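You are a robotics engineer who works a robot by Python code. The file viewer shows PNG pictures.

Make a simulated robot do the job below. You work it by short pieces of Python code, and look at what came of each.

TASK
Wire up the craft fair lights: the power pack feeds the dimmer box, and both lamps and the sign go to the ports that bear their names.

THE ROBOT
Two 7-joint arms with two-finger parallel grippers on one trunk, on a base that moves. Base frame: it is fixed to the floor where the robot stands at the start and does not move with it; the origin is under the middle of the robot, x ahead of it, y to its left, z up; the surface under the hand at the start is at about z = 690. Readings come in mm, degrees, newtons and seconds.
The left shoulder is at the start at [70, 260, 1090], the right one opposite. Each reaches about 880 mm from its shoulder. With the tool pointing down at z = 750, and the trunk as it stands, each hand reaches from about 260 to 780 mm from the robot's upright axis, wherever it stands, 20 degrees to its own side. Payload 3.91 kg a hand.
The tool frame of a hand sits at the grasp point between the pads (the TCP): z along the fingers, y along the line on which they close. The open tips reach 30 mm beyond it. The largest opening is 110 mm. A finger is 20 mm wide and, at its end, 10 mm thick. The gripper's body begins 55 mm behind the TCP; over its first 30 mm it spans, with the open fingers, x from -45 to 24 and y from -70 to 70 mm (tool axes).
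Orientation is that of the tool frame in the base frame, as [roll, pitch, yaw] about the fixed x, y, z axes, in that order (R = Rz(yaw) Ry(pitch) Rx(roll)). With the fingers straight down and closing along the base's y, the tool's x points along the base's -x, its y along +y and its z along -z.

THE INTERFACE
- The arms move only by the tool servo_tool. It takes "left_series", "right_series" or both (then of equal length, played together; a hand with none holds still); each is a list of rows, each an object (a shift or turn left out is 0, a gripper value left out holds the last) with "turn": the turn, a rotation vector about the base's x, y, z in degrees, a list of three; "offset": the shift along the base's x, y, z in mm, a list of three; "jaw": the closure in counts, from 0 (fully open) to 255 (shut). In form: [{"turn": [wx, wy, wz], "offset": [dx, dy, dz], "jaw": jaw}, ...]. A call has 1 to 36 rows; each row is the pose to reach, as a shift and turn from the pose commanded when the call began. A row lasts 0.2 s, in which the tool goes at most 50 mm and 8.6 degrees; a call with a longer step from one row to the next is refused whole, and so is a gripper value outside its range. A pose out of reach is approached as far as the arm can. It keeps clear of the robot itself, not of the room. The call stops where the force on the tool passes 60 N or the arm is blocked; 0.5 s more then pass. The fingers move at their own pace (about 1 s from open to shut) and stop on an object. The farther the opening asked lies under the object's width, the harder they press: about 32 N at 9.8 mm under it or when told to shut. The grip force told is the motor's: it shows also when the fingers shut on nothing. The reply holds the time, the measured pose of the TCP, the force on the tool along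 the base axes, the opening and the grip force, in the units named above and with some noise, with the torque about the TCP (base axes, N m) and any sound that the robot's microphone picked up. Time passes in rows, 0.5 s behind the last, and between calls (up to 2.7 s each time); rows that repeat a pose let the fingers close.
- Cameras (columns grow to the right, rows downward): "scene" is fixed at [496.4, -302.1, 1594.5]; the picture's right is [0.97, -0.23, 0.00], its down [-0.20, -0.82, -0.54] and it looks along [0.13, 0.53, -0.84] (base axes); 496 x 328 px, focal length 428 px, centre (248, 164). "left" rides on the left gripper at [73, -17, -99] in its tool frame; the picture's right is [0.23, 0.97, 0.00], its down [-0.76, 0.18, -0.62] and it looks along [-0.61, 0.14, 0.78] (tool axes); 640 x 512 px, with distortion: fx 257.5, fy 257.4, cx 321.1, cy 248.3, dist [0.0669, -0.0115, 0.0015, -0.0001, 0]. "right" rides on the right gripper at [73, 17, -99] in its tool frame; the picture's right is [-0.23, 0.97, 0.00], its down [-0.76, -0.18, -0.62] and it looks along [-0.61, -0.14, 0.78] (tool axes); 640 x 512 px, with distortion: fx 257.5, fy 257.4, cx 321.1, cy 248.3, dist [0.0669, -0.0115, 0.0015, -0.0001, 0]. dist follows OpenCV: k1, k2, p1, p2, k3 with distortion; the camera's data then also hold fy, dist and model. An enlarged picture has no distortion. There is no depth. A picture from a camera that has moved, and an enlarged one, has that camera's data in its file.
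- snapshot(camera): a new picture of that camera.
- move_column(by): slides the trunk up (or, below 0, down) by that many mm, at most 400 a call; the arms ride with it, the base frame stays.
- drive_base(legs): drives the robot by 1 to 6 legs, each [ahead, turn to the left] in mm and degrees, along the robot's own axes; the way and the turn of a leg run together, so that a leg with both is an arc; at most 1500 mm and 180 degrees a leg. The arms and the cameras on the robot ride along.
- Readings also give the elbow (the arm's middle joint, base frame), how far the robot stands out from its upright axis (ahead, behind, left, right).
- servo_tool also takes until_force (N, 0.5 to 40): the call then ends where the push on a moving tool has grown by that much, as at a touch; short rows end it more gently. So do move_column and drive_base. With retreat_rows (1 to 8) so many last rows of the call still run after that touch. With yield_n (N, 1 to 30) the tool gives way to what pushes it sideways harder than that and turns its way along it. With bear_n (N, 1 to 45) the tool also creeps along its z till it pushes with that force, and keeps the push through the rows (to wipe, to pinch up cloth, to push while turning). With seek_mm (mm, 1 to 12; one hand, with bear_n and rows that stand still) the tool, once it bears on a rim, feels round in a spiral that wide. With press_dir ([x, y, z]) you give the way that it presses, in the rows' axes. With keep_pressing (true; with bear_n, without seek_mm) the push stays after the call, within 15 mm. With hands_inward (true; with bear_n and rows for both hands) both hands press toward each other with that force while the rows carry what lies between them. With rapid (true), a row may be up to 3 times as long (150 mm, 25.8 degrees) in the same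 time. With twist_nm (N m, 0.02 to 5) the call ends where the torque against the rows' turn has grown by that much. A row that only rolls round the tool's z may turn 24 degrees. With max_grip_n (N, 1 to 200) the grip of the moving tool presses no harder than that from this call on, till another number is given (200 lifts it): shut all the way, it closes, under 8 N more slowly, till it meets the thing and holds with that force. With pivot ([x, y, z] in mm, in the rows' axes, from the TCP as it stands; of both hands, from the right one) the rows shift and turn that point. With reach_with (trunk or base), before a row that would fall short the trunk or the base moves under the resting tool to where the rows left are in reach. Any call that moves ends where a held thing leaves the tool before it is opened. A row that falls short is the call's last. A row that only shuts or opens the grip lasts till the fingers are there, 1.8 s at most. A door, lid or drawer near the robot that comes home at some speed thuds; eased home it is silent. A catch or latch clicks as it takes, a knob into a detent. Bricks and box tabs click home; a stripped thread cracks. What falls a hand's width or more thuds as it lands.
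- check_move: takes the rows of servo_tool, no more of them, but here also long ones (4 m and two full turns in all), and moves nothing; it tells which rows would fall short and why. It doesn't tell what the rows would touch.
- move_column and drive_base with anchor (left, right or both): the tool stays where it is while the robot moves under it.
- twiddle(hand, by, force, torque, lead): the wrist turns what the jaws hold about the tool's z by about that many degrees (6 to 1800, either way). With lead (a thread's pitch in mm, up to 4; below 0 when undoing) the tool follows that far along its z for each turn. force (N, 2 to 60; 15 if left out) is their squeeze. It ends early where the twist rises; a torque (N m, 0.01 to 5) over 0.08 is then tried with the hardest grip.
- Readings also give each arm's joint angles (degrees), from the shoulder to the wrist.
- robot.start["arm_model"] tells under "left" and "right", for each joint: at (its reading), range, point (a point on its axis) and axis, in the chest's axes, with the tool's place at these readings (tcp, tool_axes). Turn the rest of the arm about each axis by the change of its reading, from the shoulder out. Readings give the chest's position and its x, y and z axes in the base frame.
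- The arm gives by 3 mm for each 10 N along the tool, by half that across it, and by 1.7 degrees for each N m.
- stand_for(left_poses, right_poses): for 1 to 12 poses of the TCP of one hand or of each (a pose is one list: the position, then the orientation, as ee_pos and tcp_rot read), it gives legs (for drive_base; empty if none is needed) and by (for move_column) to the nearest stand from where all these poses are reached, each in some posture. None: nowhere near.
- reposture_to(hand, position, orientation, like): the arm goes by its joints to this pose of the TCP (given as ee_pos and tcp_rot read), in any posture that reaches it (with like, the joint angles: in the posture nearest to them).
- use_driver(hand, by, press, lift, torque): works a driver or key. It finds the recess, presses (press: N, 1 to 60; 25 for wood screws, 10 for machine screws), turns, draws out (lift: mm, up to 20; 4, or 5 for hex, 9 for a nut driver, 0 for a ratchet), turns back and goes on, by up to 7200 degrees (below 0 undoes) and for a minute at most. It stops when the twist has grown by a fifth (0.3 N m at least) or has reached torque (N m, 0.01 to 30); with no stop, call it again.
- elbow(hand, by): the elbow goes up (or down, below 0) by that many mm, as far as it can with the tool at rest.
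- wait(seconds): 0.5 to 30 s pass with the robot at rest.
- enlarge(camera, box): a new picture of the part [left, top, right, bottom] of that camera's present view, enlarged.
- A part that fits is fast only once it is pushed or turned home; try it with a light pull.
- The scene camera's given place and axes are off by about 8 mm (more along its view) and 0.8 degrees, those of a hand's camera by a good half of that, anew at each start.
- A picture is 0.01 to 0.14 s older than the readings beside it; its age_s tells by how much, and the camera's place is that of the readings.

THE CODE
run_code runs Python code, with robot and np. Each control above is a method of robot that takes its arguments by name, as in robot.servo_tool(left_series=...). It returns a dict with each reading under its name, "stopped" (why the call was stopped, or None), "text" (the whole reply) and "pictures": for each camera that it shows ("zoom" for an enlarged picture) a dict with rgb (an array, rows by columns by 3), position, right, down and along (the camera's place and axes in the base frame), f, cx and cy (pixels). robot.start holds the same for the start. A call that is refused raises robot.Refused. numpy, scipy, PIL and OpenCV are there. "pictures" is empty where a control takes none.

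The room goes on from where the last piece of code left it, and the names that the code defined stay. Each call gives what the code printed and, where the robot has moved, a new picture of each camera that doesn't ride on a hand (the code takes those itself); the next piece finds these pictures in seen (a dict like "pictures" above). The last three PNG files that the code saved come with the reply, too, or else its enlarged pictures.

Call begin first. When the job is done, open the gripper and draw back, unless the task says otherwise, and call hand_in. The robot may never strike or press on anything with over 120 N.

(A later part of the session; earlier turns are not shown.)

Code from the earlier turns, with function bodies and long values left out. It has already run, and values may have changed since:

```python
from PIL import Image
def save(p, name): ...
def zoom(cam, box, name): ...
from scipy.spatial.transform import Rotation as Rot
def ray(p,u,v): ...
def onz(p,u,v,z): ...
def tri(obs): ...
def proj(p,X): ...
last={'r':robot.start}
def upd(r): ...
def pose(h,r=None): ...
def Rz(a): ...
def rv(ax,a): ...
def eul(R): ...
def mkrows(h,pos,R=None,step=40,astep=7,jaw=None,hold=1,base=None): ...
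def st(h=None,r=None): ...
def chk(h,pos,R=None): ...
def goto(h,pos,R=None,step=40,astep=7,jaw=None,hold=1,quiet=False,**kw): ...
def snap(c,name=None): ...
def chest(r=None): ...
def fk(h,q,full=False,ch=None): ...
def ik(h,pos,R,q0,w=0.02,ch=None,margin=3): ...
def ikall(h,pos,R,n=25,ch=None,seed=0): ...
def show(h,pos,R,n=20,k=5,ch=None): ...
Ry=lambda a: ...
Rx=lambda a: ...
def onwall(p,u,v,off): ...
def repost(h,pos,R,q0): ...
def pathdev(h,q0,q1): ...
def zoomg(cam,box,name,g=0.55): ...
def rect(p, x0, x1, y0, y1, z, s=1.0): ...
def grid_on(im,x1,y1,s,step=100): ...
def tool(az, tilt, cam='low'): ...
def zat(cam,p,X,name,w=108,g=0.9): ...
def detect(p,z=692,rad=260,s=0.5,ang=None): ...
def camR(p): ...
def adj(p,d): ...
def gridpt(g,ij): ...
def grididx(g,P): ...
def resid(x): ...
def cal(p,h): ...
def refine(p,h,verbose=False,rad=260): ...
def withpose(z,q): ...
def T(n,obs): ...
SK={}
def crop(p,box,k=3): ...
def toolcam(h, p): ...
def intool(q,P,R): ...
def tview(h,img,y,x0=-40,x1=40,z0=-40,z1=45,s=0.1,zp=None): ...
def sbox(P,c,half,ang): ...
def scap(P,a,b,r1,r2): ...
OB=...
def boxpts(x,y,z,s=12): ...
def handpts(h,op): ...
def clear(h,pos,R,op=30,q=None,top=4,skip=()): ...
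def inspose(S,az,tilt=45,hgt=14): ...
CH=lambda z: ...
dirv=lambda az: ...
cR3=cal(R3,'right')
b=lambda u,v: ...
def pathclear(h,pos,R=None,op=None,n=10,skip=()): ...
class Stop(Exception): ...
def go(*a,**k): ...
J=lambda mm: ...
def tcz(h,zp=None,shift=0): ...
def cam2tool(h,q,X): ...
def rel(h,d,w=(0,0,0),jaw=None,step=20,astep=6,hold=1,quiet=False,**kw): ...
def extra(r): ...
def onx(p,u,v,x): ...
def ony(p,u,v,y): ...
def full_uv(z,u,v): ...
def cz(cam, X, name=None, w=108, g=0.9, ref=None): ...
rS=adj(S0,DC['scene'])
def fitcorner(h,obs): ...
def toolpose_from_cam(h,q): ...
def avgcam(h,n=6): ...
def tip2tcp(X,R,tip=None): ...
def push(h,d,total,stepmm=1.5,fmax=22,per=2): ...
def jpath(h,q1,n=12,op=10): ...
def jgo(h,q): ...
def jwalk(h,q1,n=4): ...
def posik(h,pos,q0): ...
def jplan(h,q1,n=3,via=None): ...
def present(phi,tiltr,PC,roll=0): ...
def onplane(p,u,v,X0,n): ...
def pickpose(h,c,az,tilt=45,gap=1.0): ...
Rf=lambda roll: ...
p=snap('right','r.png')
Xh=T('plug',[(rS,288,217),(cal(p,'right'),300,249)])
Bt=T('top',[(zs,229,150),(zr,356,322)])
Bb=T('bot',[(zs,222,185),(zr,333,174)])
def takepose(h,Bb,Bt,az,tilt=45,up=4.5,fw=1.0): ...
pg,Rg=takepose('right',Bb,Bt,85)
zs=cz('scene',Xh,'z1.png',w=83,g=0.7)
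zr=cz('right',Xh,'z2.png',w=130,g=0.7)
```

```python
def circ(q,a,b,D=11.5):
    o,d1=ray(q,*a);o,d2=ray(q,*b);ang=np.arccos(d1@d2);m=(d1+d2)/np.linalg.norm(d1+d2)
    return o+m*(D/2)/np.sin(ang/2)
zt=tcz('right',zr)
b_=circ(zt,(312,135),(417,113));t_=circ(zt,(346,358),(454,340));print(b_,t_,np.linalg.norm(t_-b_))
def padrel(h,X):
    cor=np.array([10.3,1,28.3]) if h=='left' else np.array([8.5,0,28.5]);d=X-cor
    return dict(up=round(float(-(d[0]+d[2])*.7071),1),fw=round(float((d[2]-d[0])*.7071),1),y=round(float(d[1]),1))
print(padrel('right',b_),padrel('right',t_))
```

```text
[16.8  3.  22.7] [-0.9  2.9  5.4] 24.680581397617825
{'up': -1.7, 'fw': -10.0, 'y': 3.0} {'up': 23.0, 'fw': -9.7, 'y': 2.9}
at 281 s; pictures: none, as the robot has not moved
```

```python
ims=[]
for i in range(6):
    upd(robot.wait(seconds=0.5));z=robot.enlarge(camera='right',box=[250,160,380,264])['pictures']['zoom'];ims.append(z['rgb'][::2,::2])
Image.fromarray(np.vstack([np.hstack(ims[:3]),np.hstack(ims[3:])])).save('a.png')
for im in ims:
    g=im.astype(float).mean(2);row=g[120];dark=np.nonzero(row[110:245]<55)[0]+110;print(dark.min(),dark.max())
```

```text
151 239
151 241
151 240
151 241
151 241
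151 240
at 284 s; pictures: scene, a.png
```

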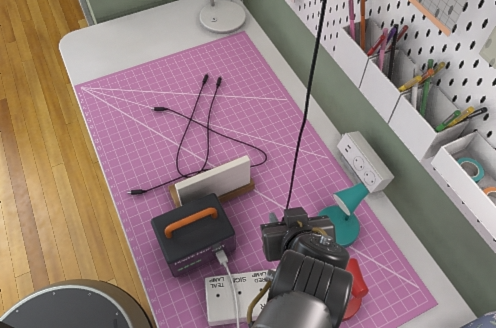

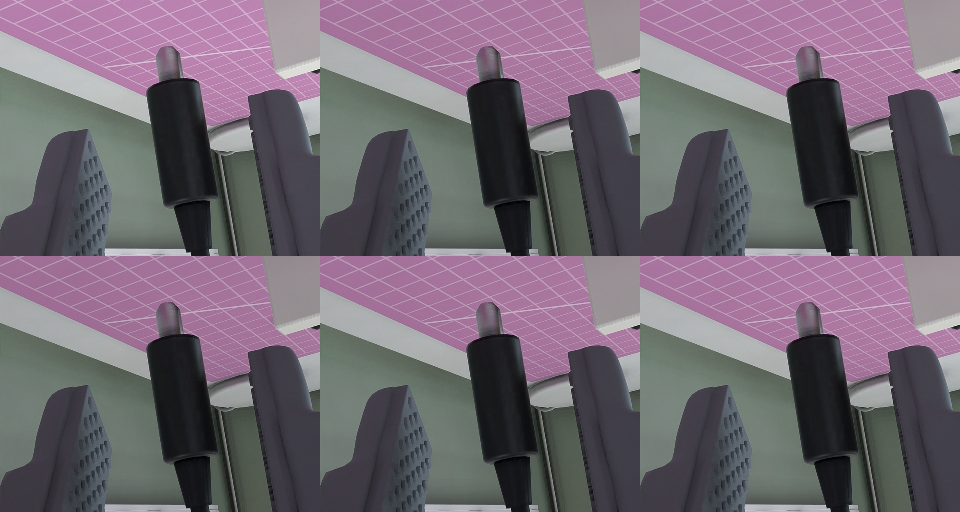

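```python
zr_in=zr
rel('right',-30*dirv(85),step=10,hold=3)
zs=cz('scene',Xh,'z1.png',w=83,g=0.7);zr=cz('right',[646,12,894],'z2.png',w=130,g=0.7)
```

```text
right pos [641.1 -29.5 912.5] rot [-179.8   44.8  -94.6] F [ 0.1 -0.1  0.1] T [0.02, -0.01, 0.01] open 36.0 ff 0.1 J [ 89  21 -96  74 -44  23  66] elb [ 433 -366 1132] stopped None
  >> left_mean force: [-0.2, 0.2, -0.53]
  >> right_mean force: [0.24, -0.07, -0.08]
  >> right joints allow a turn about the tool's z of: [130.0, -270.0]
at 289 s; pictures: scene, z1.png, z2.png
```

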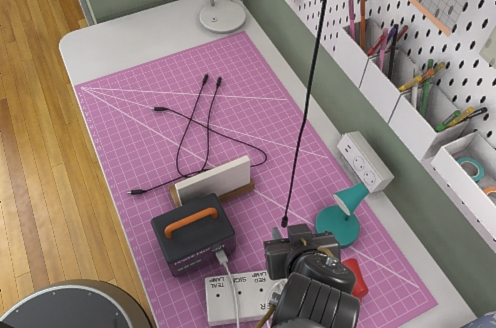

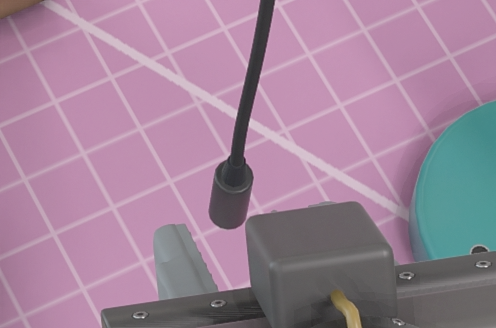

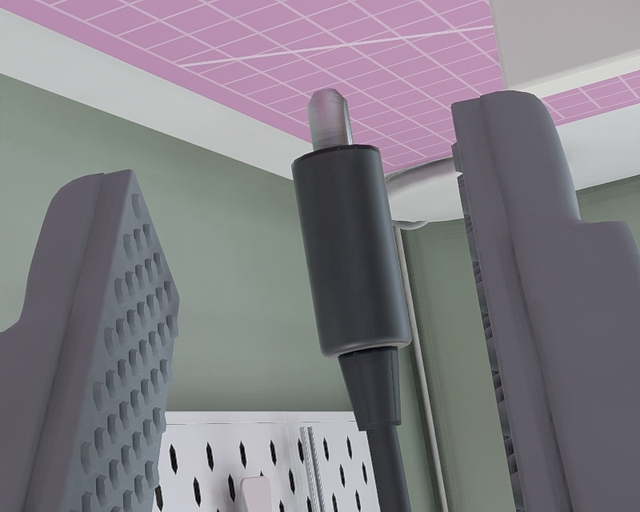

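```python
Bt=T('top',[(zs,234,177),(zr,367,348)]);Bb=T('bot',[(zs,228,213),(zr,336,156)])
print(circ(zr,(292,165),(380,149)),circ(zr,(322,352),(412,342)))
PR,RR=toolpose_from_cam('right',zr)
pg,Rg=takepose('right',Bb,Bt,85);d=pg-PR;print(d)
rel('right',d,step=8,hold=2)
zr=cz('right',[646,8,894],'z1.png',w=130,g=0.7)
rel('right',[0,0,0],jaw=J(18),hold=2,quiet=True)
rel('right',[0,0,0],jaw=255,hold=3)
zr=cz('right',[646,8,894],'z2.png',w=107,g=0.7)
```

```text
top [640.8   4.9 908.9] [0.7 0.7]
bot [640.9   5.1 883. ] [0.8 0.8]
[639.4   1.1 884.2] [639.6   2.2 909. ]
[-0.  20.9  2.5]
right pos [641.3  -8.6 915.7] rot [-179.8   44.8  -94.6] F [ 0.9 -0.3  0.8] T [-0.02, 0.03, -0.01] open 36.0 ff 0.1 J [ 89  18 -95  72 -44  22  67] elb [ 440 -351 1130] stopped None
  >> left_mean force: [-0.46, -0.01, -0.34]
  >> right_mean force: [0.38, 0.15, 0.1]
  >> right joints allow a turn about the tool's z of: [130.0, -270.0]
  >> left_mean force: [-0.02, 0.01, -0.1]
  >> right_mean force: [-0.27, -0.01, -0.02]
  >> right joints allow a turn about the tool's z of: [130.0, -270.0]
right pos [640.9  -8.4 914.9] rot [-179.9   44.8  -94.7] F [-0.1  0.4 -0.6] T [0.01, 0.04, 0.02] open 10.1 ff 32.1 J [ 89  18 -95  72 -44  22  67] elb [ 440 -349 1128] stopped None
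  >> left_mean force: [0.16, 0.02, -0.35]
  >> right_mean force: [-0.13, 0.03, 0.09]
  >> right joints allow a turn about the tool's z of: [130.0, -270.0]
at 295 s; pictures: scene, z1.png, z2.png
```

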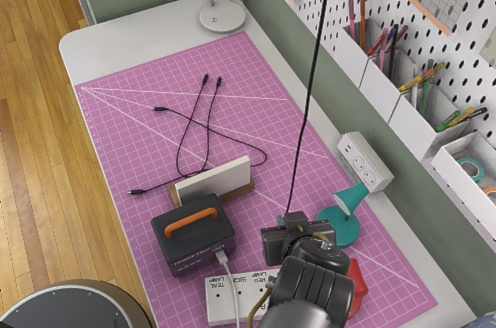

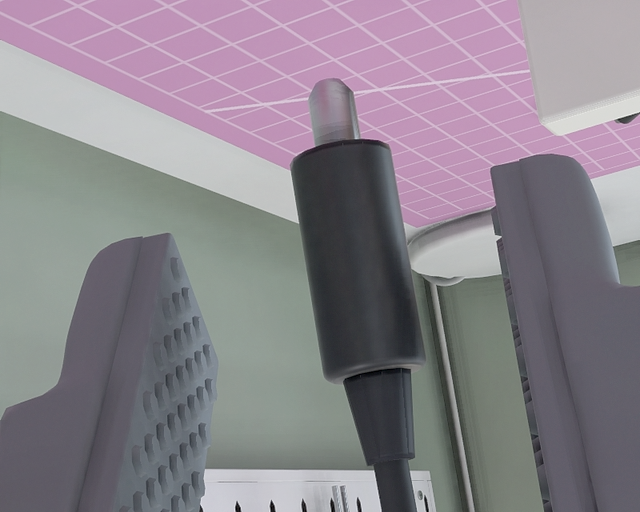

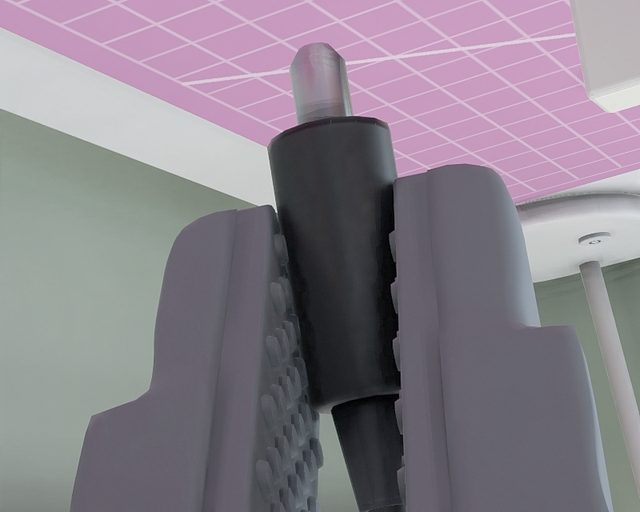

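```python
ZRf=zr
go('left',[600,250,1280],tool(-20,85),step=25)
go('right',[620,-20,1250],tool(60,80),step=25)
go('left',[600,190,980],tool(-35,60),step=25)
```

```text
left pos [ 599.1  247.5 1279.4] rot [175.6  85.2 155.7] F [ 0.  -0.1 -0.8] T [0.01, 0.0, 0.02] open 10.6 ff 31.8 J [106  55 -66 122 -54 -34 126] elb [ 294  556 1214] stopped None
right pos [ 619.2  -20.6 1248.3] rot [ 180.    80.3 -119.9] F [-0.2  1.1 -0.3] T [0.02, -0.01, 0.01] open 10.2 ff 32.1 J [ 98  33 -70 101 -34  -4 102] elb [ 399 -443 1200] stopped None
left pos [600.9 189.8 979.3] rot [-179.3   60.   145.5] F [-0.9  0.1 -0.9] T [-0.02, 0.01, -0.01] open 10.6 ff 32.2 J [ 78  53 -78 119 -37 -29 102] elb [ 319  546 1091] stopped None
at 306 s; pictures: scene
```

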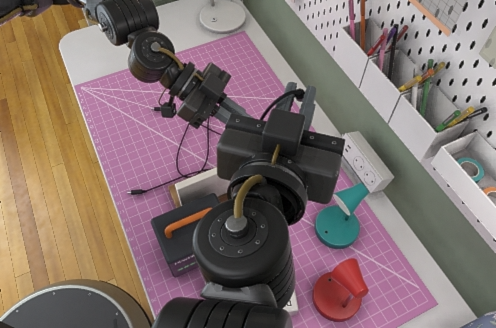

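```python
go('right',[610,50,1560],tool(50,88),step=20,hold=2)
go('left',[600,130,960],tool(-35,55),step=15,hold=2)
p=snap('left','l.png');p2=snap('right','r.png')
```

```text
right pos [ 612.5   56.2 1550.7] rot [-158.2   86.9 -108.2] F [  0.5   6.  -31.1] T [-0.31, -0.65, -0.11] open 10.2 ff 32.1 J [131   8 -67  56 -48   2 108] elb [ 349 -284 1394] stopped None
left pos [599.6 132.6 972.7] rot [-178.6   55.8  146.2] F [-0.1 -4.3 52.9] T [-1.06, 0.47, 0.06] open 10.6 ff 31.7 J [ 81  43 -79 118 -47 -34 112] elb [ 366  494 1099] stopped None
at 312 s; pictures: scene, l.png, r.png
```

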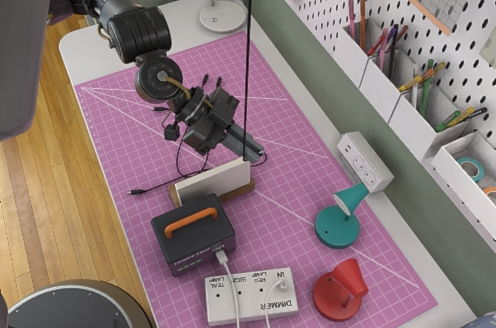

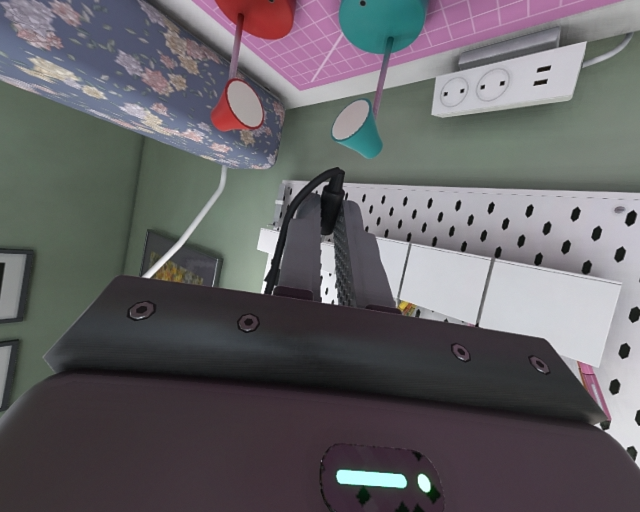

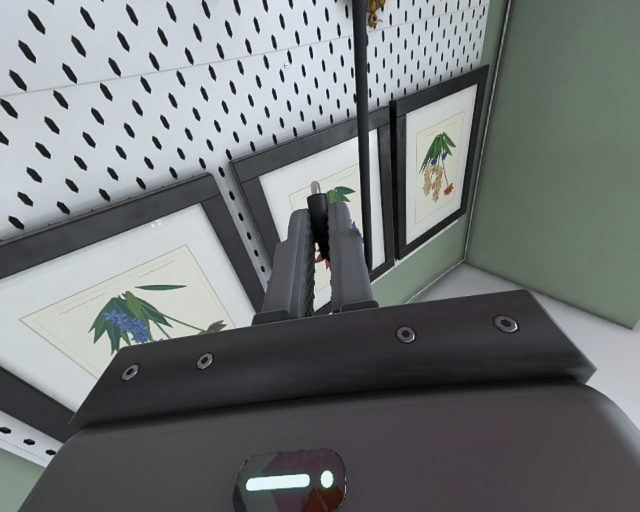

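```python
extra(last['r'])
rel('right',[0,0,-75],step=25,hold=3);st()
zl=zoomg('left',[260,130,400,242],'z1.png',0.7);zr=cz('right',pose('right')[0]+pose('right')[1].apply([8,0,30]),'z2.png',w=107,g=0.7)
```

```text
>> left_mean force: [0.41, -2.84, 52.28]
  >> right_mean force: [-0.27, 4.65, -52.53]
  >> left joints allow a turn about the tool's z of: [290.0, -60.0]
right pos [ 609.1   50.3 1485.3] rot [ 174.7   88.  -135.3] F [-0.3 -0.1 -1.3] T [-0.01, -0.01, 0.01] open 10.2 ff 32.3 J [123  15 -66  75 -45  -8 113] elb [ 378 -328 1353] stopped None
  >> left_mean force: [0.34, -0.2, 0.79]
  >> right_mean force: [0.0, 0.12, -0.93]
  >> right joints allow a turn about the tool's z of: [110.0, -330.0]
left pos [600.2 134.5 946.2] rot [177.5  53.4 142.8] F [-0.2  0.6  1. ] T [-0.05, 0.03, 0.01] open 10.6 ff 31.9 J [ 80  42 -81 117 -47 -35 110] elb [ 369  490 1092] stopped None
right pos [ 609.1   50.3 1485.3] rot [ 174.7   88.  -135.3] F [-0.3 -0.1 -1.3] T [-0.01, -0.01, 0.01] open 10.2 ff 32.3 J [123  15 -66  75 -45  -8 113] elb [ 378 -328 1353] stopped None
at 316 s; pictures: scene, z1.png, z2.png
```

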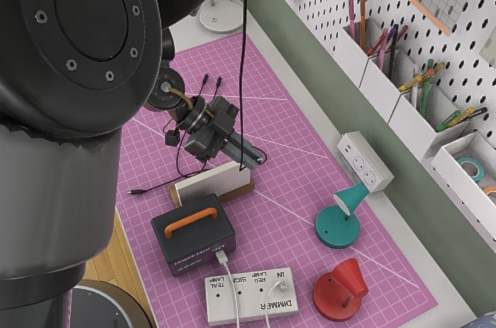

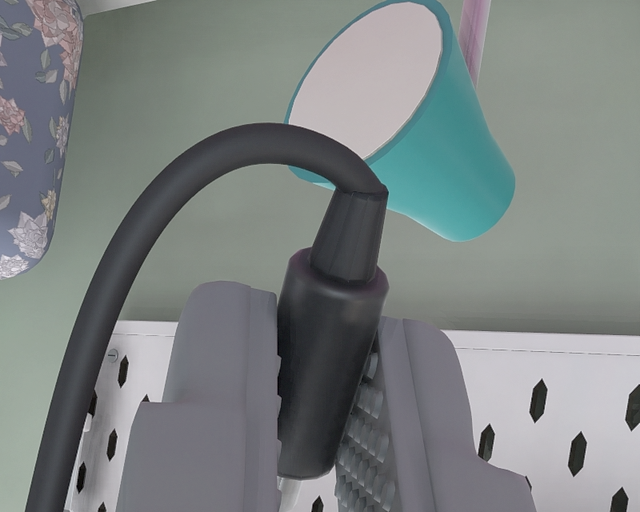

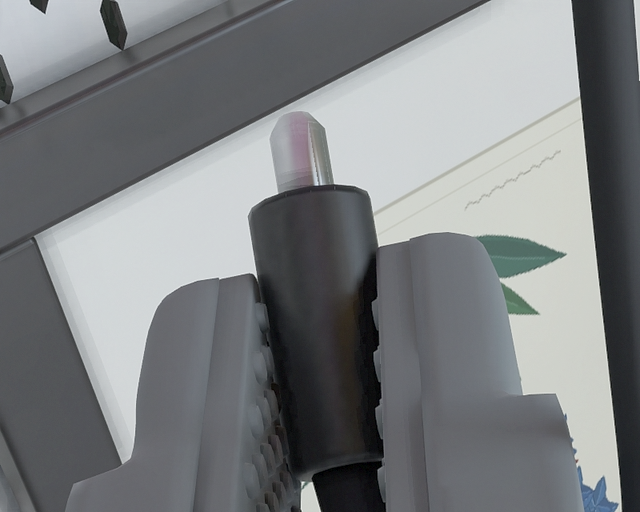

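```python
go('left',[585,110,955],tool(-35,55),step=10,until_force=3)
rel('left',[0,0,0],jaw=J(40),hold=3,quiet=True)
rel('left',-70*dirv(-35)+[0,0,10],step=12,until_force=3)
upd(robot.wait(seconds=8))
p=snap('left','l.png');st()
```

```text
left pos [585.9 110.4 955.3] rot [-179.9   55.   145. ] F [ 0.2 -0.6  1. ] T [-0.03, 0.0, 0.01] open 10.6 ff 32.3 J [ 80  40 -81 120 -47 -38 114] elb [ 375  479 1096] stopped None
  >> left_mean force: [0.07, -0.15, 0.06]
  >> right_mean force: [0.23, -0.05, -0.54]
  >> left joints allow a turn about the tool's z of: [290.0, -60.0]
left pos [527.  149.5 963.2] rot [-179.9   55.   145. ] F [0.3 1.1 0.1] T [0.01, -0.02, -0.01] open 40.7 ff 0.2 J [ 81  48 -81 133 -52 -40 122] elb [ 344  522 1105] stopped None
  >> left joints allow a turn about the tool's z of: [290.0, -50.0]
left pos [527.3 149.5 963.2] rot [-179.8   55.   145. ] F [-0.7  0.7  0.4] T [-0.01, 0.03, 0.01] open 40.7 ff 0.0 J [ 81  48 -81 133 -52 -40 122] elb [ 344  522 1105] stopped None
right pos [ 609.2   50.6 1485.2] rot [ 174.6   87.9 -135.3] F [ 0.2 -0.6 -1.2] T [-0.04, 0.01, 0.03] open 10.2 ff 32.0 J [122  15 -66  76 -45  -8 113] elb [ 378 -327 1353] stopped None
at 331 s; pictures: scene, l.png
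```

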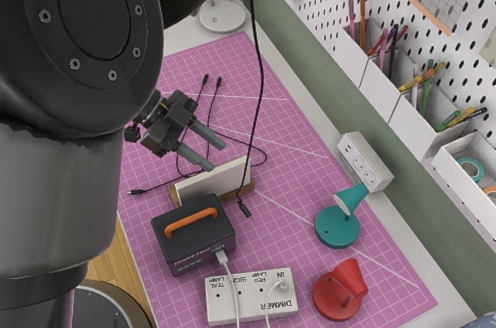

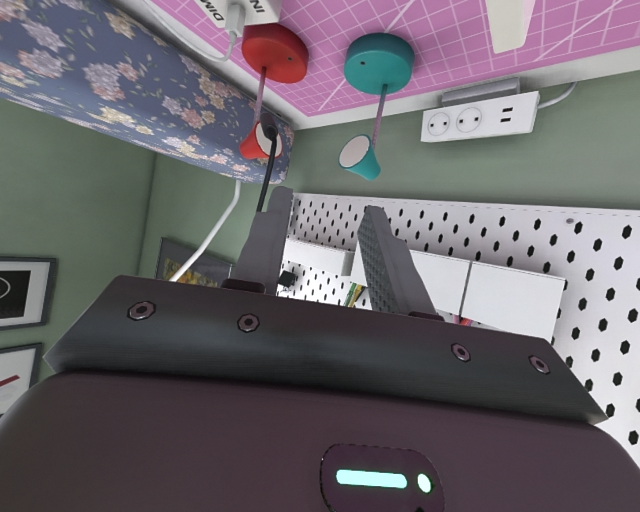

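```python
Xh=T('plug',[(rS,245,210),(cal(p,'left'),269,129)])
zs=cz('scene',Xh,'z1.png',w=83,g=0.7);zl=cz('left',Xh,'z2.png',w=107,g=0.7)
```

```text
plug [581.   52.9 886.1] [2.9 2.9]
at 334 s; pictures: z1.png, z2.png
```

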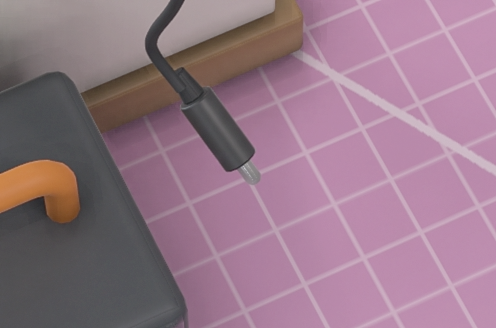

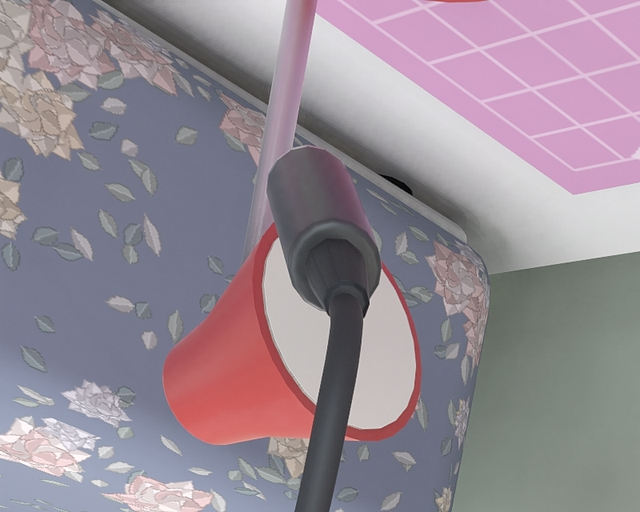

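```python
Bt=T('rear',[(zs,196,101),(zl,335,264)]);Bb=T('front',[(zs,240,162),(zl,309,186)]);T('rel',[(zs,179,76),(zl,347,304)])
a=(Bb-Bt)/np.linalg.norm(Bb-Bt);print(a.round(2).tolist(),np.degrees(np.arctan2(a[1],a[0])),np.degrees(np.arccos(-a[2])))
def takepose2(h,Bb,Bt,azh,tilt=45,up=4.5,fw=1.0):
    # general: plug axis a (rear->front); tool z lies in the plane of a and the heading azh
    a=(Bb-Bt)/np.linalg.norm(Bb-Bt);f=dirv(azh)+[0,0,0.7];f=f-(f@a)*a;f/=np.linalg.norm(f)
    t=np.radians(tilt);z=np.cos(t)*a+np.sin(t)*f;x=np.sin(t)*a-np.cos(t)*f
    R=Rot.from_matrix(np.array([x,np.cross(z,x),z]).T)
    cor=np.array([10.3,1,28.3]) if h=='left' else np.array([8.5,0,28.5])
    return Bb-a*up-fw*f-R.apply(cor),R
r=upd(robot.move_column(by=110,until_force=10));st()
pg,Rg=takepose2('left',Bb+[0,0,110],Bt+[0,0,110],-60);print(pg,Rg.as_matrix().round(2).T.tolist())
print(chk('left',pg-Rg.apply([0,0,60]),Rg),clear('left',pg,Rg,36),clear('left',pg-Rg.apply([0,0,60]),Rg,36))
```

```text
rear [566.7  71.8 896.1] [2.6 2.6]
front [576.9  55.5 881. ] [2.4 2.4]
rel [562.9  78.1 902.6] [2.6 2.6]
[0.42, -0.66, -0.62] -57.86584171682018 51.7266771524451
left pos [ 528.   149.5 1075.2] rot [-179.8   55.   145. ] F [ 0.5  0.5 -0.3] T [0.01, -0.02, 0.0] open 40.7 ff 0.0 J [ 83  48 -82 133 -52 -40 123] elb [ 346  517 1220] stopped None
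right pos [ 609.7   50.4 1595.5] rot [ 174.4   87.9 -135.6] F [1.  0.3 0.2] T [0.01, 0.02, 0.03] open 10.2 ff 31.9 J [123  15 -67  74 -44  -7 114] elb [ 376 -329 1460] stopped None
[558.6  83.6 999.9] [[0.08, -0.09, -0.99], [0.86, 0.51, 0.03], [0.51, -0.85, 0.12]]
every row is in reach [(65, 'cam', 'sign'), (72, 'cam', 'handle'), (97, 'cam', 'pack'), (105, 'arm', 'sign')] [(63, 'cam', 'sign'), (98, 'cam', 'handle'), (99, 'cam', 'pack'), (113, 'body', 'sign')]
at 344 s; pictures: scene
```

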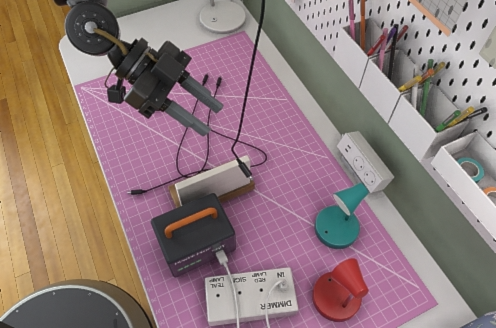

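```python
go('left',pg-Rg.apply([0,0,60]),Rg,jaw=J(40),step=20,astep=5)
upd(robot.wait(seconds=10))
Xh=(Bb+Bt)/2+[0,0,110]
zs=cz('scene',Xh,'z1.png',w=83,g=0.7);zl=cz('left',Xh,'z2.png',w=107,g=0.7)
```

```text
left pos [527.5 133.4 992.8] rot [ 12.4  83.  -46.3] F [ 0.1 -0.2 -0.4] T [-0.02, 0.0, 0.0] open 40.7 ff 0.0 J [ 38  50 -75 108  16  13  51] elb [ 241  530 1043] stopped None
at 359 s; pictures: scene, z1.png, z2.png
```

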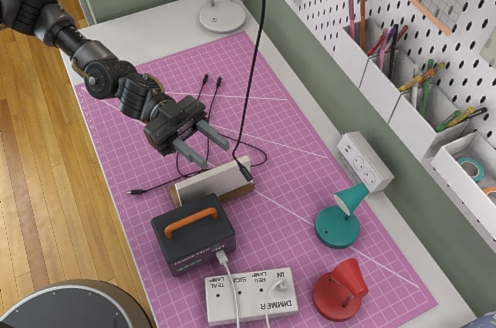

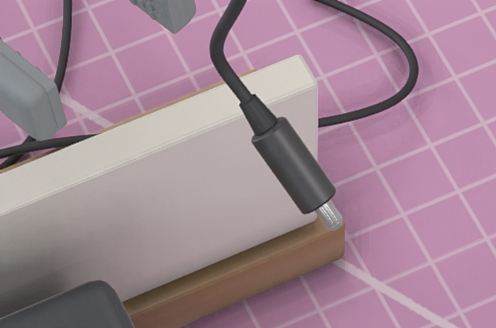

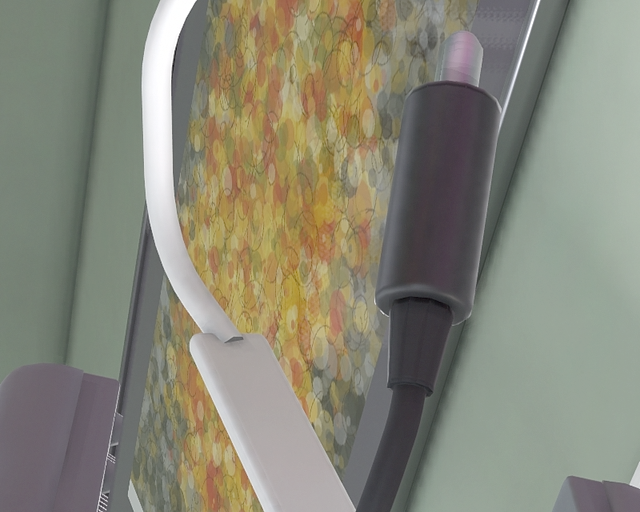

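```python
Bt=T('rear',[(zs,270,131),(zl,423,308)]);Bb=T('front',[(zs,319,202),(zl,454,99)])
print(circ(zl,(406,94),(502,108),11.75),circ(zl,(376,298),(471,313),11.75))
PL_,RL_=toolpose_from_cam('left',zl)
pg,Rg=takepose2('left',Bb,Bt,-60);d=pg-PL_;w=(Rg*RL_.inv()).as_rotvec(degrees=True);print(d,w)
pl=snap('left','l.png')
lat=RL_.apply([0,1,0]);rel('left',lat*(d@lat),w,quiet=True)
rel('left',d-lat*(d@lat),step=10,hold=2,until_force=3)
zs=cz('scene',Xh,'z1.png',w=83,g=0.7);zl=cz('left',(Bb+Bt)/2,'z2.png',w=130,g=0.7)
```

```text
rear [580.5  73.3 999.7] [1.4 1.4]
front [590.7  57.  982.3] [0.9 0.9]
[589.9  59.3 982.2] [ 581.9   73.4 1000.8]
[ 45.2 -50.    0.3] [ 3.1  2.2 -0.4]
  >> left joints allow a turn about the tool's z of: [230.0, -120.0]
left pos [573.   86.2 991.5] rot [ 21.7  86.9 -37.7] F [0.8 0.6 0. ] T [-0.03, 0.01, 0.01] open 40.7 ff 0.0 J [ 44  42 -74 102   9   8  54] elb [ 287  491 1037] stopped None
  >> left_mean force: [0.43, 0.03, -0.32]
  >> right_mean force: [0.14, 0.01, -0.07]
  >> left joints allow a turn about the tool's z of: [240.0, -130.0]
at 363 s; pictures: scene, l.png, z1.png, z2.png
```

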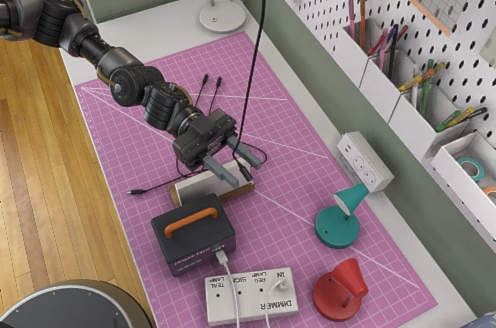

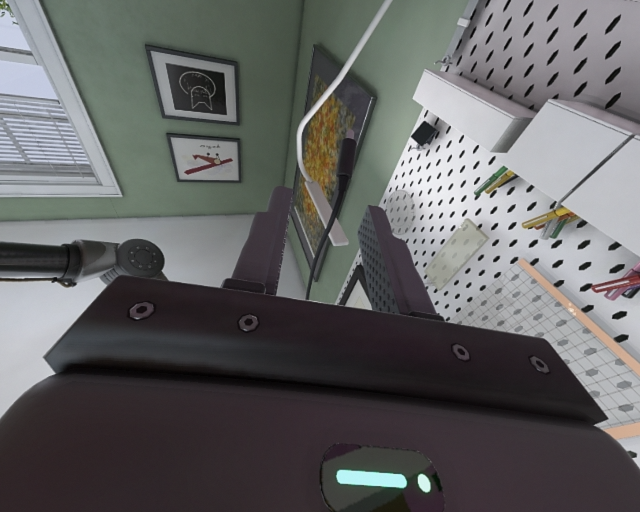

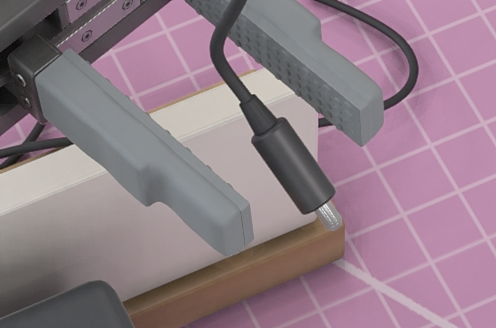

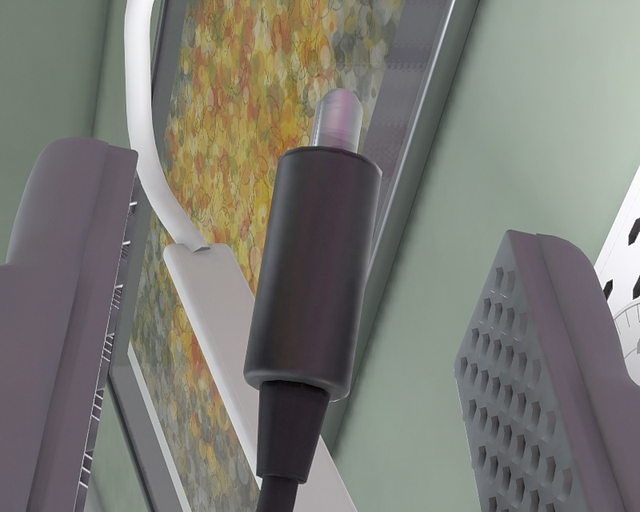

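```python
zt=tcz('left',zl)
b_=circ(zt,(279,160),(382,174),11.75);t_=circ(zt,(245,374),(350,391),11.75);print(padrel('left',b_),padrel('left',t_))
Bt=T('rear',[(zs,270,131),(zl,297,383)]);Bb=T('front',[(zs,319,202),(zl,331,167)])
PL_,RL_=toolpose_from_cam('left',zl);print(padrel('left',RL_.inv().apply(Bb-PL_)),padrel('left',RL_.inv().apply(Bt-PL_)))
cpl=cal(pl,'left')
T('bar root',[(cpl,311,181),(zl,200,245)])
for uv in [(311,181),(340,245)]: print([onz(cpl,*uv,z) for z in (1300,1330,1360,1400)])
print(tri([(cpl,355,55),(cR3,283,170)]))
```

```text
{'up': -3.4, 'fw': 2.3, 'y': 0.7} {'up': 21.7, 'fw': 2.0, 'y': 0.8}
rear [ 580.1   72.2 1001.5] [1.5 1.5]
front [590.4  55.7 985.1] [1.2 1.2]
{'up': -5.3, 'fw': 5.5, 'y': 0.3} {'up': 20.2, 'fw': 4.6, 'y': 0.2}
bar root [ 821.5 -312.3 1280.7] [1.3 1.3]
[array([ 839.3, -340.2, 1300. ]), array([ 867.9, -381.7, 1330. ]), array([ 896.5, -423.2, 1360. ]), array([ 934.6, -478.6, 1400. ])]
[array([ 779.4,  -91.1, 1300. ]), array([ 803.4, -113.5, 1330. ]), array([ 827.5, -136. , 1360. ]), array([ 859.5, -165.9, 1400. ])]
(array([ 901.3, -388.1,  970.9]), array([44.1, 44.1]))
at 363 s; pictures: none, as the robot has not moved
```

```python
OB['lampbar2']=lambda P:np.minimum(scap(P,[822,-312,1281],[760,-65,1281],30,30),scap(P,[822,-312,1281],[805,-105,1335],30,30))
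rel('left',RL_.apply(np.array([-1,0,1])*.7071*2.2+np.array([-1,0,-1])*.7071*0.5),jaw=J(20),hold=2,quiet=True)
rel('left',[0,0,0],jaw=255,hold=3)
zs=cz('scene',Xh,'z1.png',w=83,g=0.7);zl=cz('left',(Bb+Bt)/2,'z2.png',w=107,g=0.7);ZLe=zl
```

```text
>> left_mean force: [0.2, -0.51, 0.27]
  >> right_mean force: [-0.25, -0.23, -0.46]
  >> left joints allow a turn about the tool's z of: [240.0, -130.0]
left pos [572.4  84.2 994.8] rot [ 21.3  87.  -38.2] F [-0.2 -0.1  0.3] T [-0.03, 0.0, 0.0] open 10.3 ff 31.9 J [ 44  42 -74 102   8   8  54] elb [ 287  488 1040] stopped None
  >> left_mean force: [-0.09, -0.22, -0.05]
  >> right_mean force: [0.28, 0.16, -0.45]
  >> left joints allow a turn about the tool's z of: [240.0, -130.0]
at 365 s; pictures: scene, z1.png, z2.png
```

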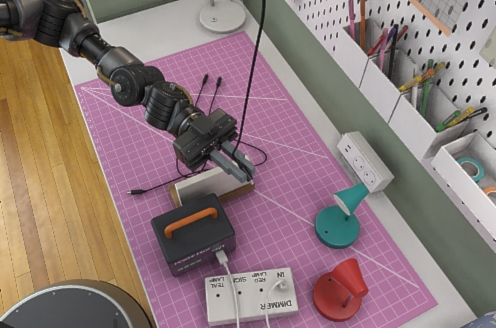

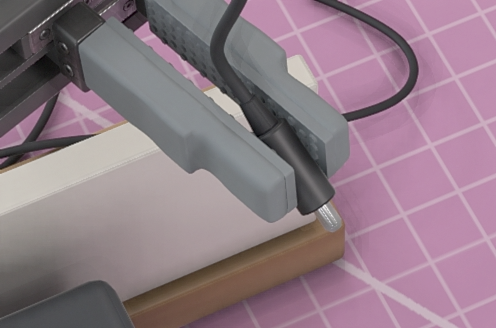

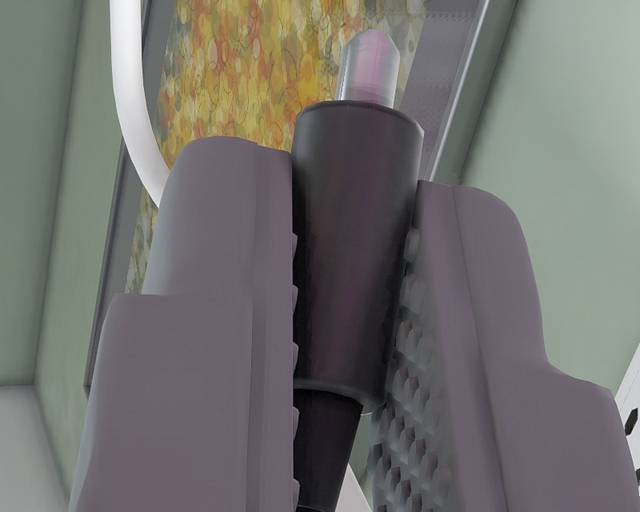

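```python
def gog(h,pos,R=None,**k):
    k.setdefault('step',25);k.setdefault('astep',5)
    return go(h,pos,R,**k)
gog('right',[600,-30,1330],tool(60,82))
gog('left',[640,200,1060],tool(-80,60))
gog('right',[590,-90,1050],tool(80,55))
gog('left',[650,150,960],tool(-100,42))
gog('right',[585,-85,860],tool(83.4,45))
p=snap('left','l.png');p2=snap('right','r.png')
```

```text
right pos [ 600.9  -31.4 1331.2] rot [-179.3   82.6 -119.5] F [-1.   1.1 -0.8] T [0.01, 0.02, 0.0] open 10.2 ff 31.8 J [ 94  37 -69 108 -30  -8 102] elb [ 386 -466 1281] stopped None
left pos [ 641.2  199.8 1059.9] rot [-180.    59.9  100.1] F [ 0.   0.5 -0.7] T [-0.01, -0.01, 0.04] open 10.1 ff 31.9 J [ 83  44 -86  79 -41  35  58] elb [ 360  504 1218] stopped None
right pos [ 587.8  -88.3 1050.8] rot [ 180.    54.8 -100.2] F [ 0.2  0.  -0.6] T [0.0, 0.0, 0.0] open 10.2 ff 31.7 J [ 84  39 -88  97 -37  15  72] elb [ 381 -472 1214] stopped None
left pos [649.1 150.2 960.3] rot [-179.8   42.3   79.8] F [ 0.4  0.2 -0.6] T [-0.03, -0.02, -0.02] open 10.1 ff 31.8 J [  89   22 -110   54  -49   48   37] elb [ 434  375 1230] stopped None
right pos [585.4 -85.9 860.1] rot [179.6  44.9 -96.6] F [-0.6 -0.4 -1.2] T [-0.03, 0.04, 0.01] open 10.2 ff 32.5 J [ 72  29 -98  79 -34  14  56] elb [ 398 -418 1136] stopped None
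at 378 s; pictures: scene, l.png, r.png
```

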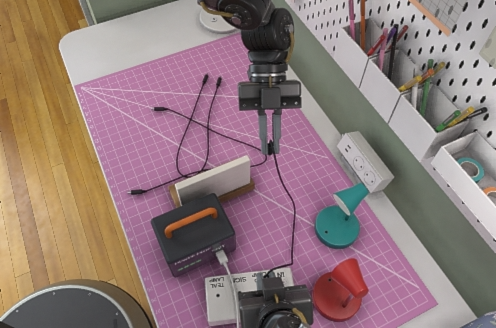

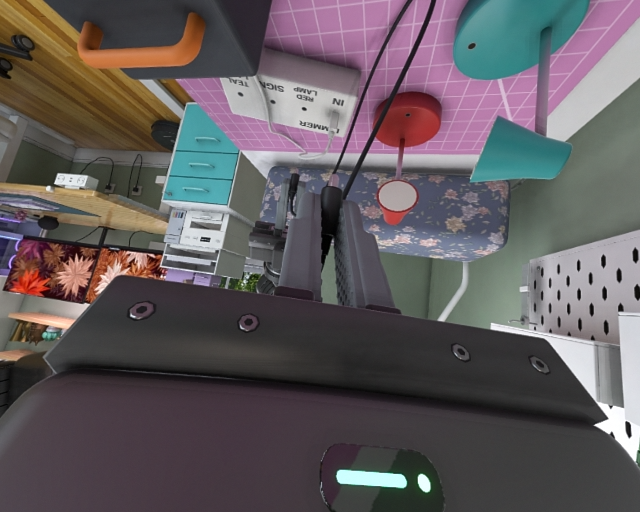

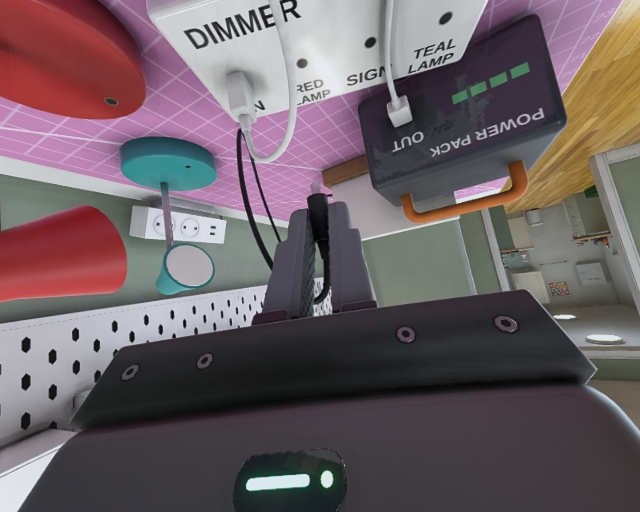

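```python
PR,RR=toolpose_from_cam('right',cal(p2,'right'))
Xp=PR+RR.apply([8,0,30])
zl=cz('left',Xp,'z1.png',w=107,g=0.7);zr=cz('right',Xp,'z2.png',w=107,g=0.7)
```

```text
at 378 s; pictures: z1.png, z2.png
```

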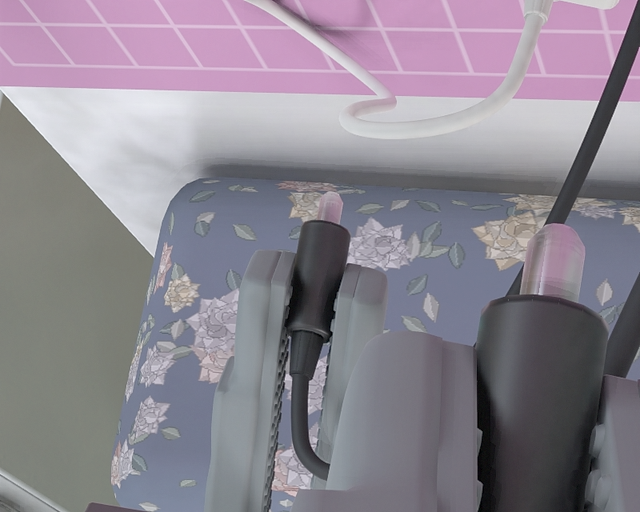

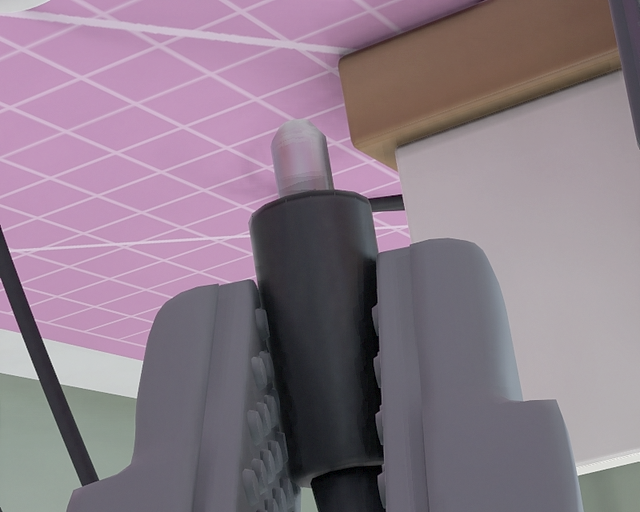

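```python
PR,RR=toolpose_from_cam('right',zr);zlt=intool(zl,PR,RR);zrt=tcz('right',zr)
tp=T('tip',[(zlt,332,194),(zrt,299,124)]);bf=T('front',[(zlt,326,231),(zrt,311,209)]);br=T('rear',[(zlt,309,329),(zrt,343,462)])
print(circ(zrt,(250,218),(373,200),11.75))
ax=(tp-br)/np.linalg.norm(tp-br);print(ax.round(3).tolist(),np.degrees(np.arctan2(ax[0],ax[2])),padrel('right',tp),padrel('right',bf),padrel('right',br))
```

```text
tip [16.4 -0.7 41.7] [0.4 0.4]
front [10.6 -0.7 34.7] [0.4 0.4]
rear [-7.4 -1.2 17.4] [0. 0.]
[12.6  0.2 30.8]
[0.7, 0.014, 0.714] 44.40493706918568 {'up': -14.9, 'fw': 3.8, 'y': -0.7} {'up': -5.9, 'fw': 2.9, 'y': -0.7} {'up': 19.1, 'fw': 3.4, 'y': -1.2}
at 378 s; pictures: none, as the robot has not moved
```

```python
TIP=np.array([16.6,-0.5,41.2]);Ri=tool(83.4,44.6)
goto('right',tip2tcp(SK['RED']+[0,0,40],Ri),Ri,step=12,quiet=True)
goto('right',tip2tcp(SK['RED']+[0,0,6],Ri),Ri,step=5,hold=3,until_force=4)
zr=cz('right',SK['RED']+[0,0,8],'z1.png',w=107,g=0.8);zl=cz('left',SK['RED']+[0,0,8],'z2.png',w=107,g=0.8)
```

```text
right pos [581.5 -75.  780.4] rot [-180.    44.5  -96.4] F [ 0.  -0.3  0. ] T [-0.02, 0.02, 0.02] open 10.2 ff 31.8 J [  64   24 -100   67  -30   16   49] elb [ 396 -382 1092] stopped None
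at 382 s; pictures: scene, z1.png, z2.png
```

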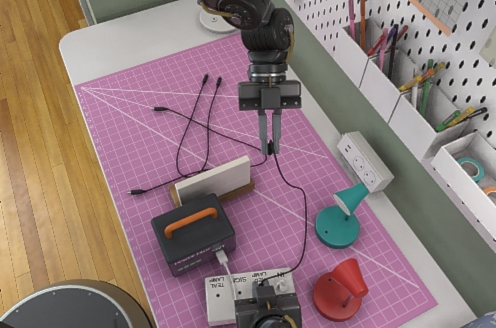

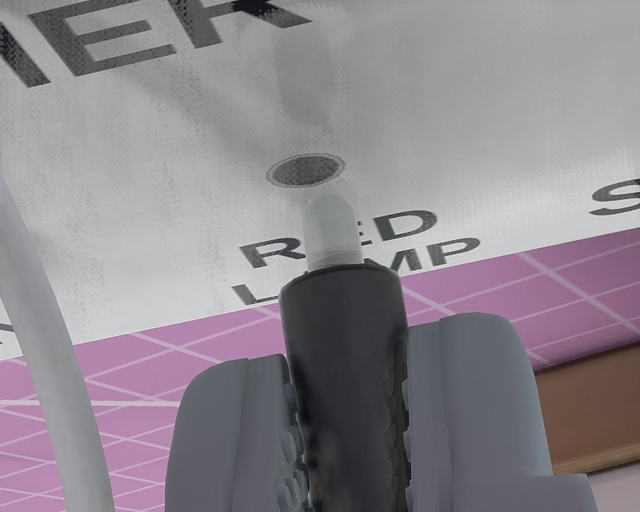

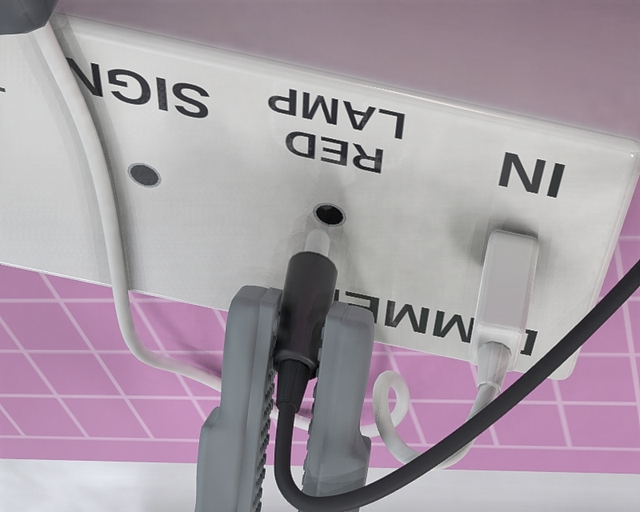

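```python
Sx=T('sock',[(zr,305,170),(zl,329,214)]);Tx=T('tip',[(zr,329,196),(zl,320,232)])
d=Sx-Tx;print(d)
rel('right',[d[0],d[1],d[2]+2],step=3,hold=3,quiet=True)
zr=cz('right',SK['RED']+[0,0,8],'z1.png',w=107,g=0.8);zl=cz('left',SK['RED']+[0,0,8],'z2.png',w=107,g=0.8)
```

```text
sock [586.  -56.9 733.1] [0.3 0.3]
tip [584.  -58.3 737. ] [0.7 0.7]
[ 2.   1.4 -3.9]
  >> left_mean force: [-0.4, -0.04, -0.13]
  >> right_mean force: [-0.11, 0.22, 0.19]
  >> right joints allow a turn about the tool's z of: [210.0, -250.0]
at 383 s; pictures: scene, z1.png, z2.png
```

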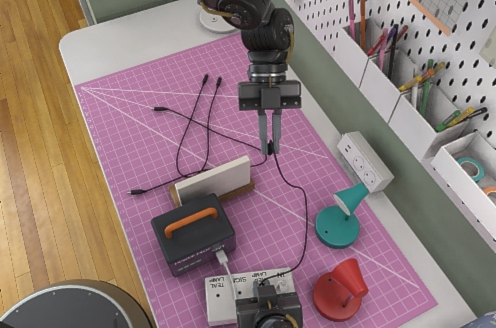

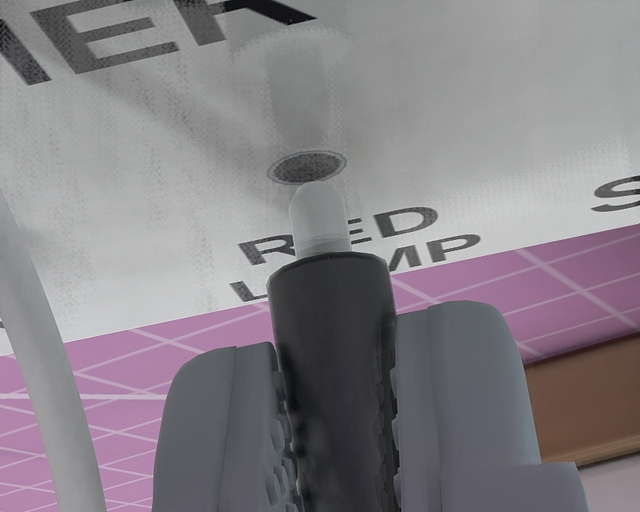

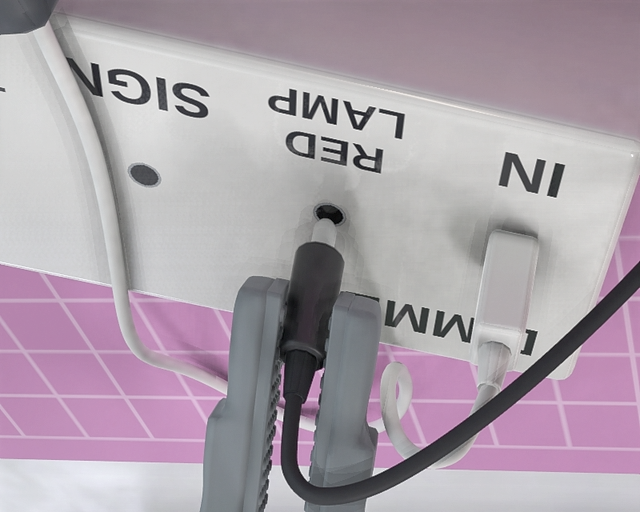

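```python
d=T('sock',[(zr,307,167),(zl,329,214)])-T('tip',[(zr,316,185),(zl,326,222)]);print(d)
rel('right',[d[0],d[1],0],quiet=True)
def seat(h,d,total=24,stepmm=2,fmax=17,after=13):
    d=np.array(d,float);d/=np.linalg.norm(d);p0=pose(h)[0];done=0;snap_=False;lat=np.zeros(3)
    while done<total-1e-6:
        mv=d*stepmm+lat
        rows=[dict(offset=(mv*i/2).tolist()) for i in (1,2,2,2)]
        r=upd(robot.servo_tool(**{h+'_series':rows}));done+=stepmm
        F=np.array(r.get(h+'_mean force',r[h+'_force']));P,R=pose(h)
        snd=[l for l in r['text'].split('\n') if 'heard' in l.lower()];snap_|=any('snap' in s for s in snd)
        Fl=F-(F@d)*d;lat=np.clip(Fl*0.12,-.6,.6) if np.linalg.norm(Fl)>1.5 else np.zeros(3)
        print(round(done,1),'moved',round(float((P-p0)@d),1),'F',F,snd,r['stopped'] or '')
        if -F@d>fmax or r['stopped'] or (snap_ and -F@d>after): break
    return snap_,-F@d
print(seat('right',[0,0,-1]))
zr=cz('right',SK['RED']+[0,0,8],'z1.png',w=107,g=0.8);zl=cz('left',SK['RED']+[0,0,8],'z2.png',w=107,g=0.8)
```

```text
sock [586.  -57.2 732.9] [0.3 0.3]
tip [585.5 -57.3 735. ] [0.4 0.4]
[ 0.5  0.1 -2.1]
  >> right joints allow a turn about the tool's z of: [210.0, -250.0]
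2 moved 4.2 F [ 0.2 -0.6 -0.1] [] 
4 moved 4.7 F [-0.2 -0.4  1.1] [] 
6 moved 5.2 F [-0.8 -0.6  2.7] [] 
8 moved 7.7 F [-1.1 -0.   4.6] [] 
10 moved 8.2 F [-1.8 -1.2  6.2] [] 
12 moved 8.5 F [-2.3 -2.5  8.4] [] 
14 moved 11.4 F [-2.7 -1.2  7.7] [] 
16 moved 13.3 F [-2.  -0.7  8.6] ['heard: snap'] 
18 moved 13.3 F [-2.8 -1.  12.9] [] 
20 moved 13.6 F [-1.1 -0.9 16.1] [] 
(True, np.float64(16.14))
at 393 s; pictures: scene, z1.png, z2.png
```

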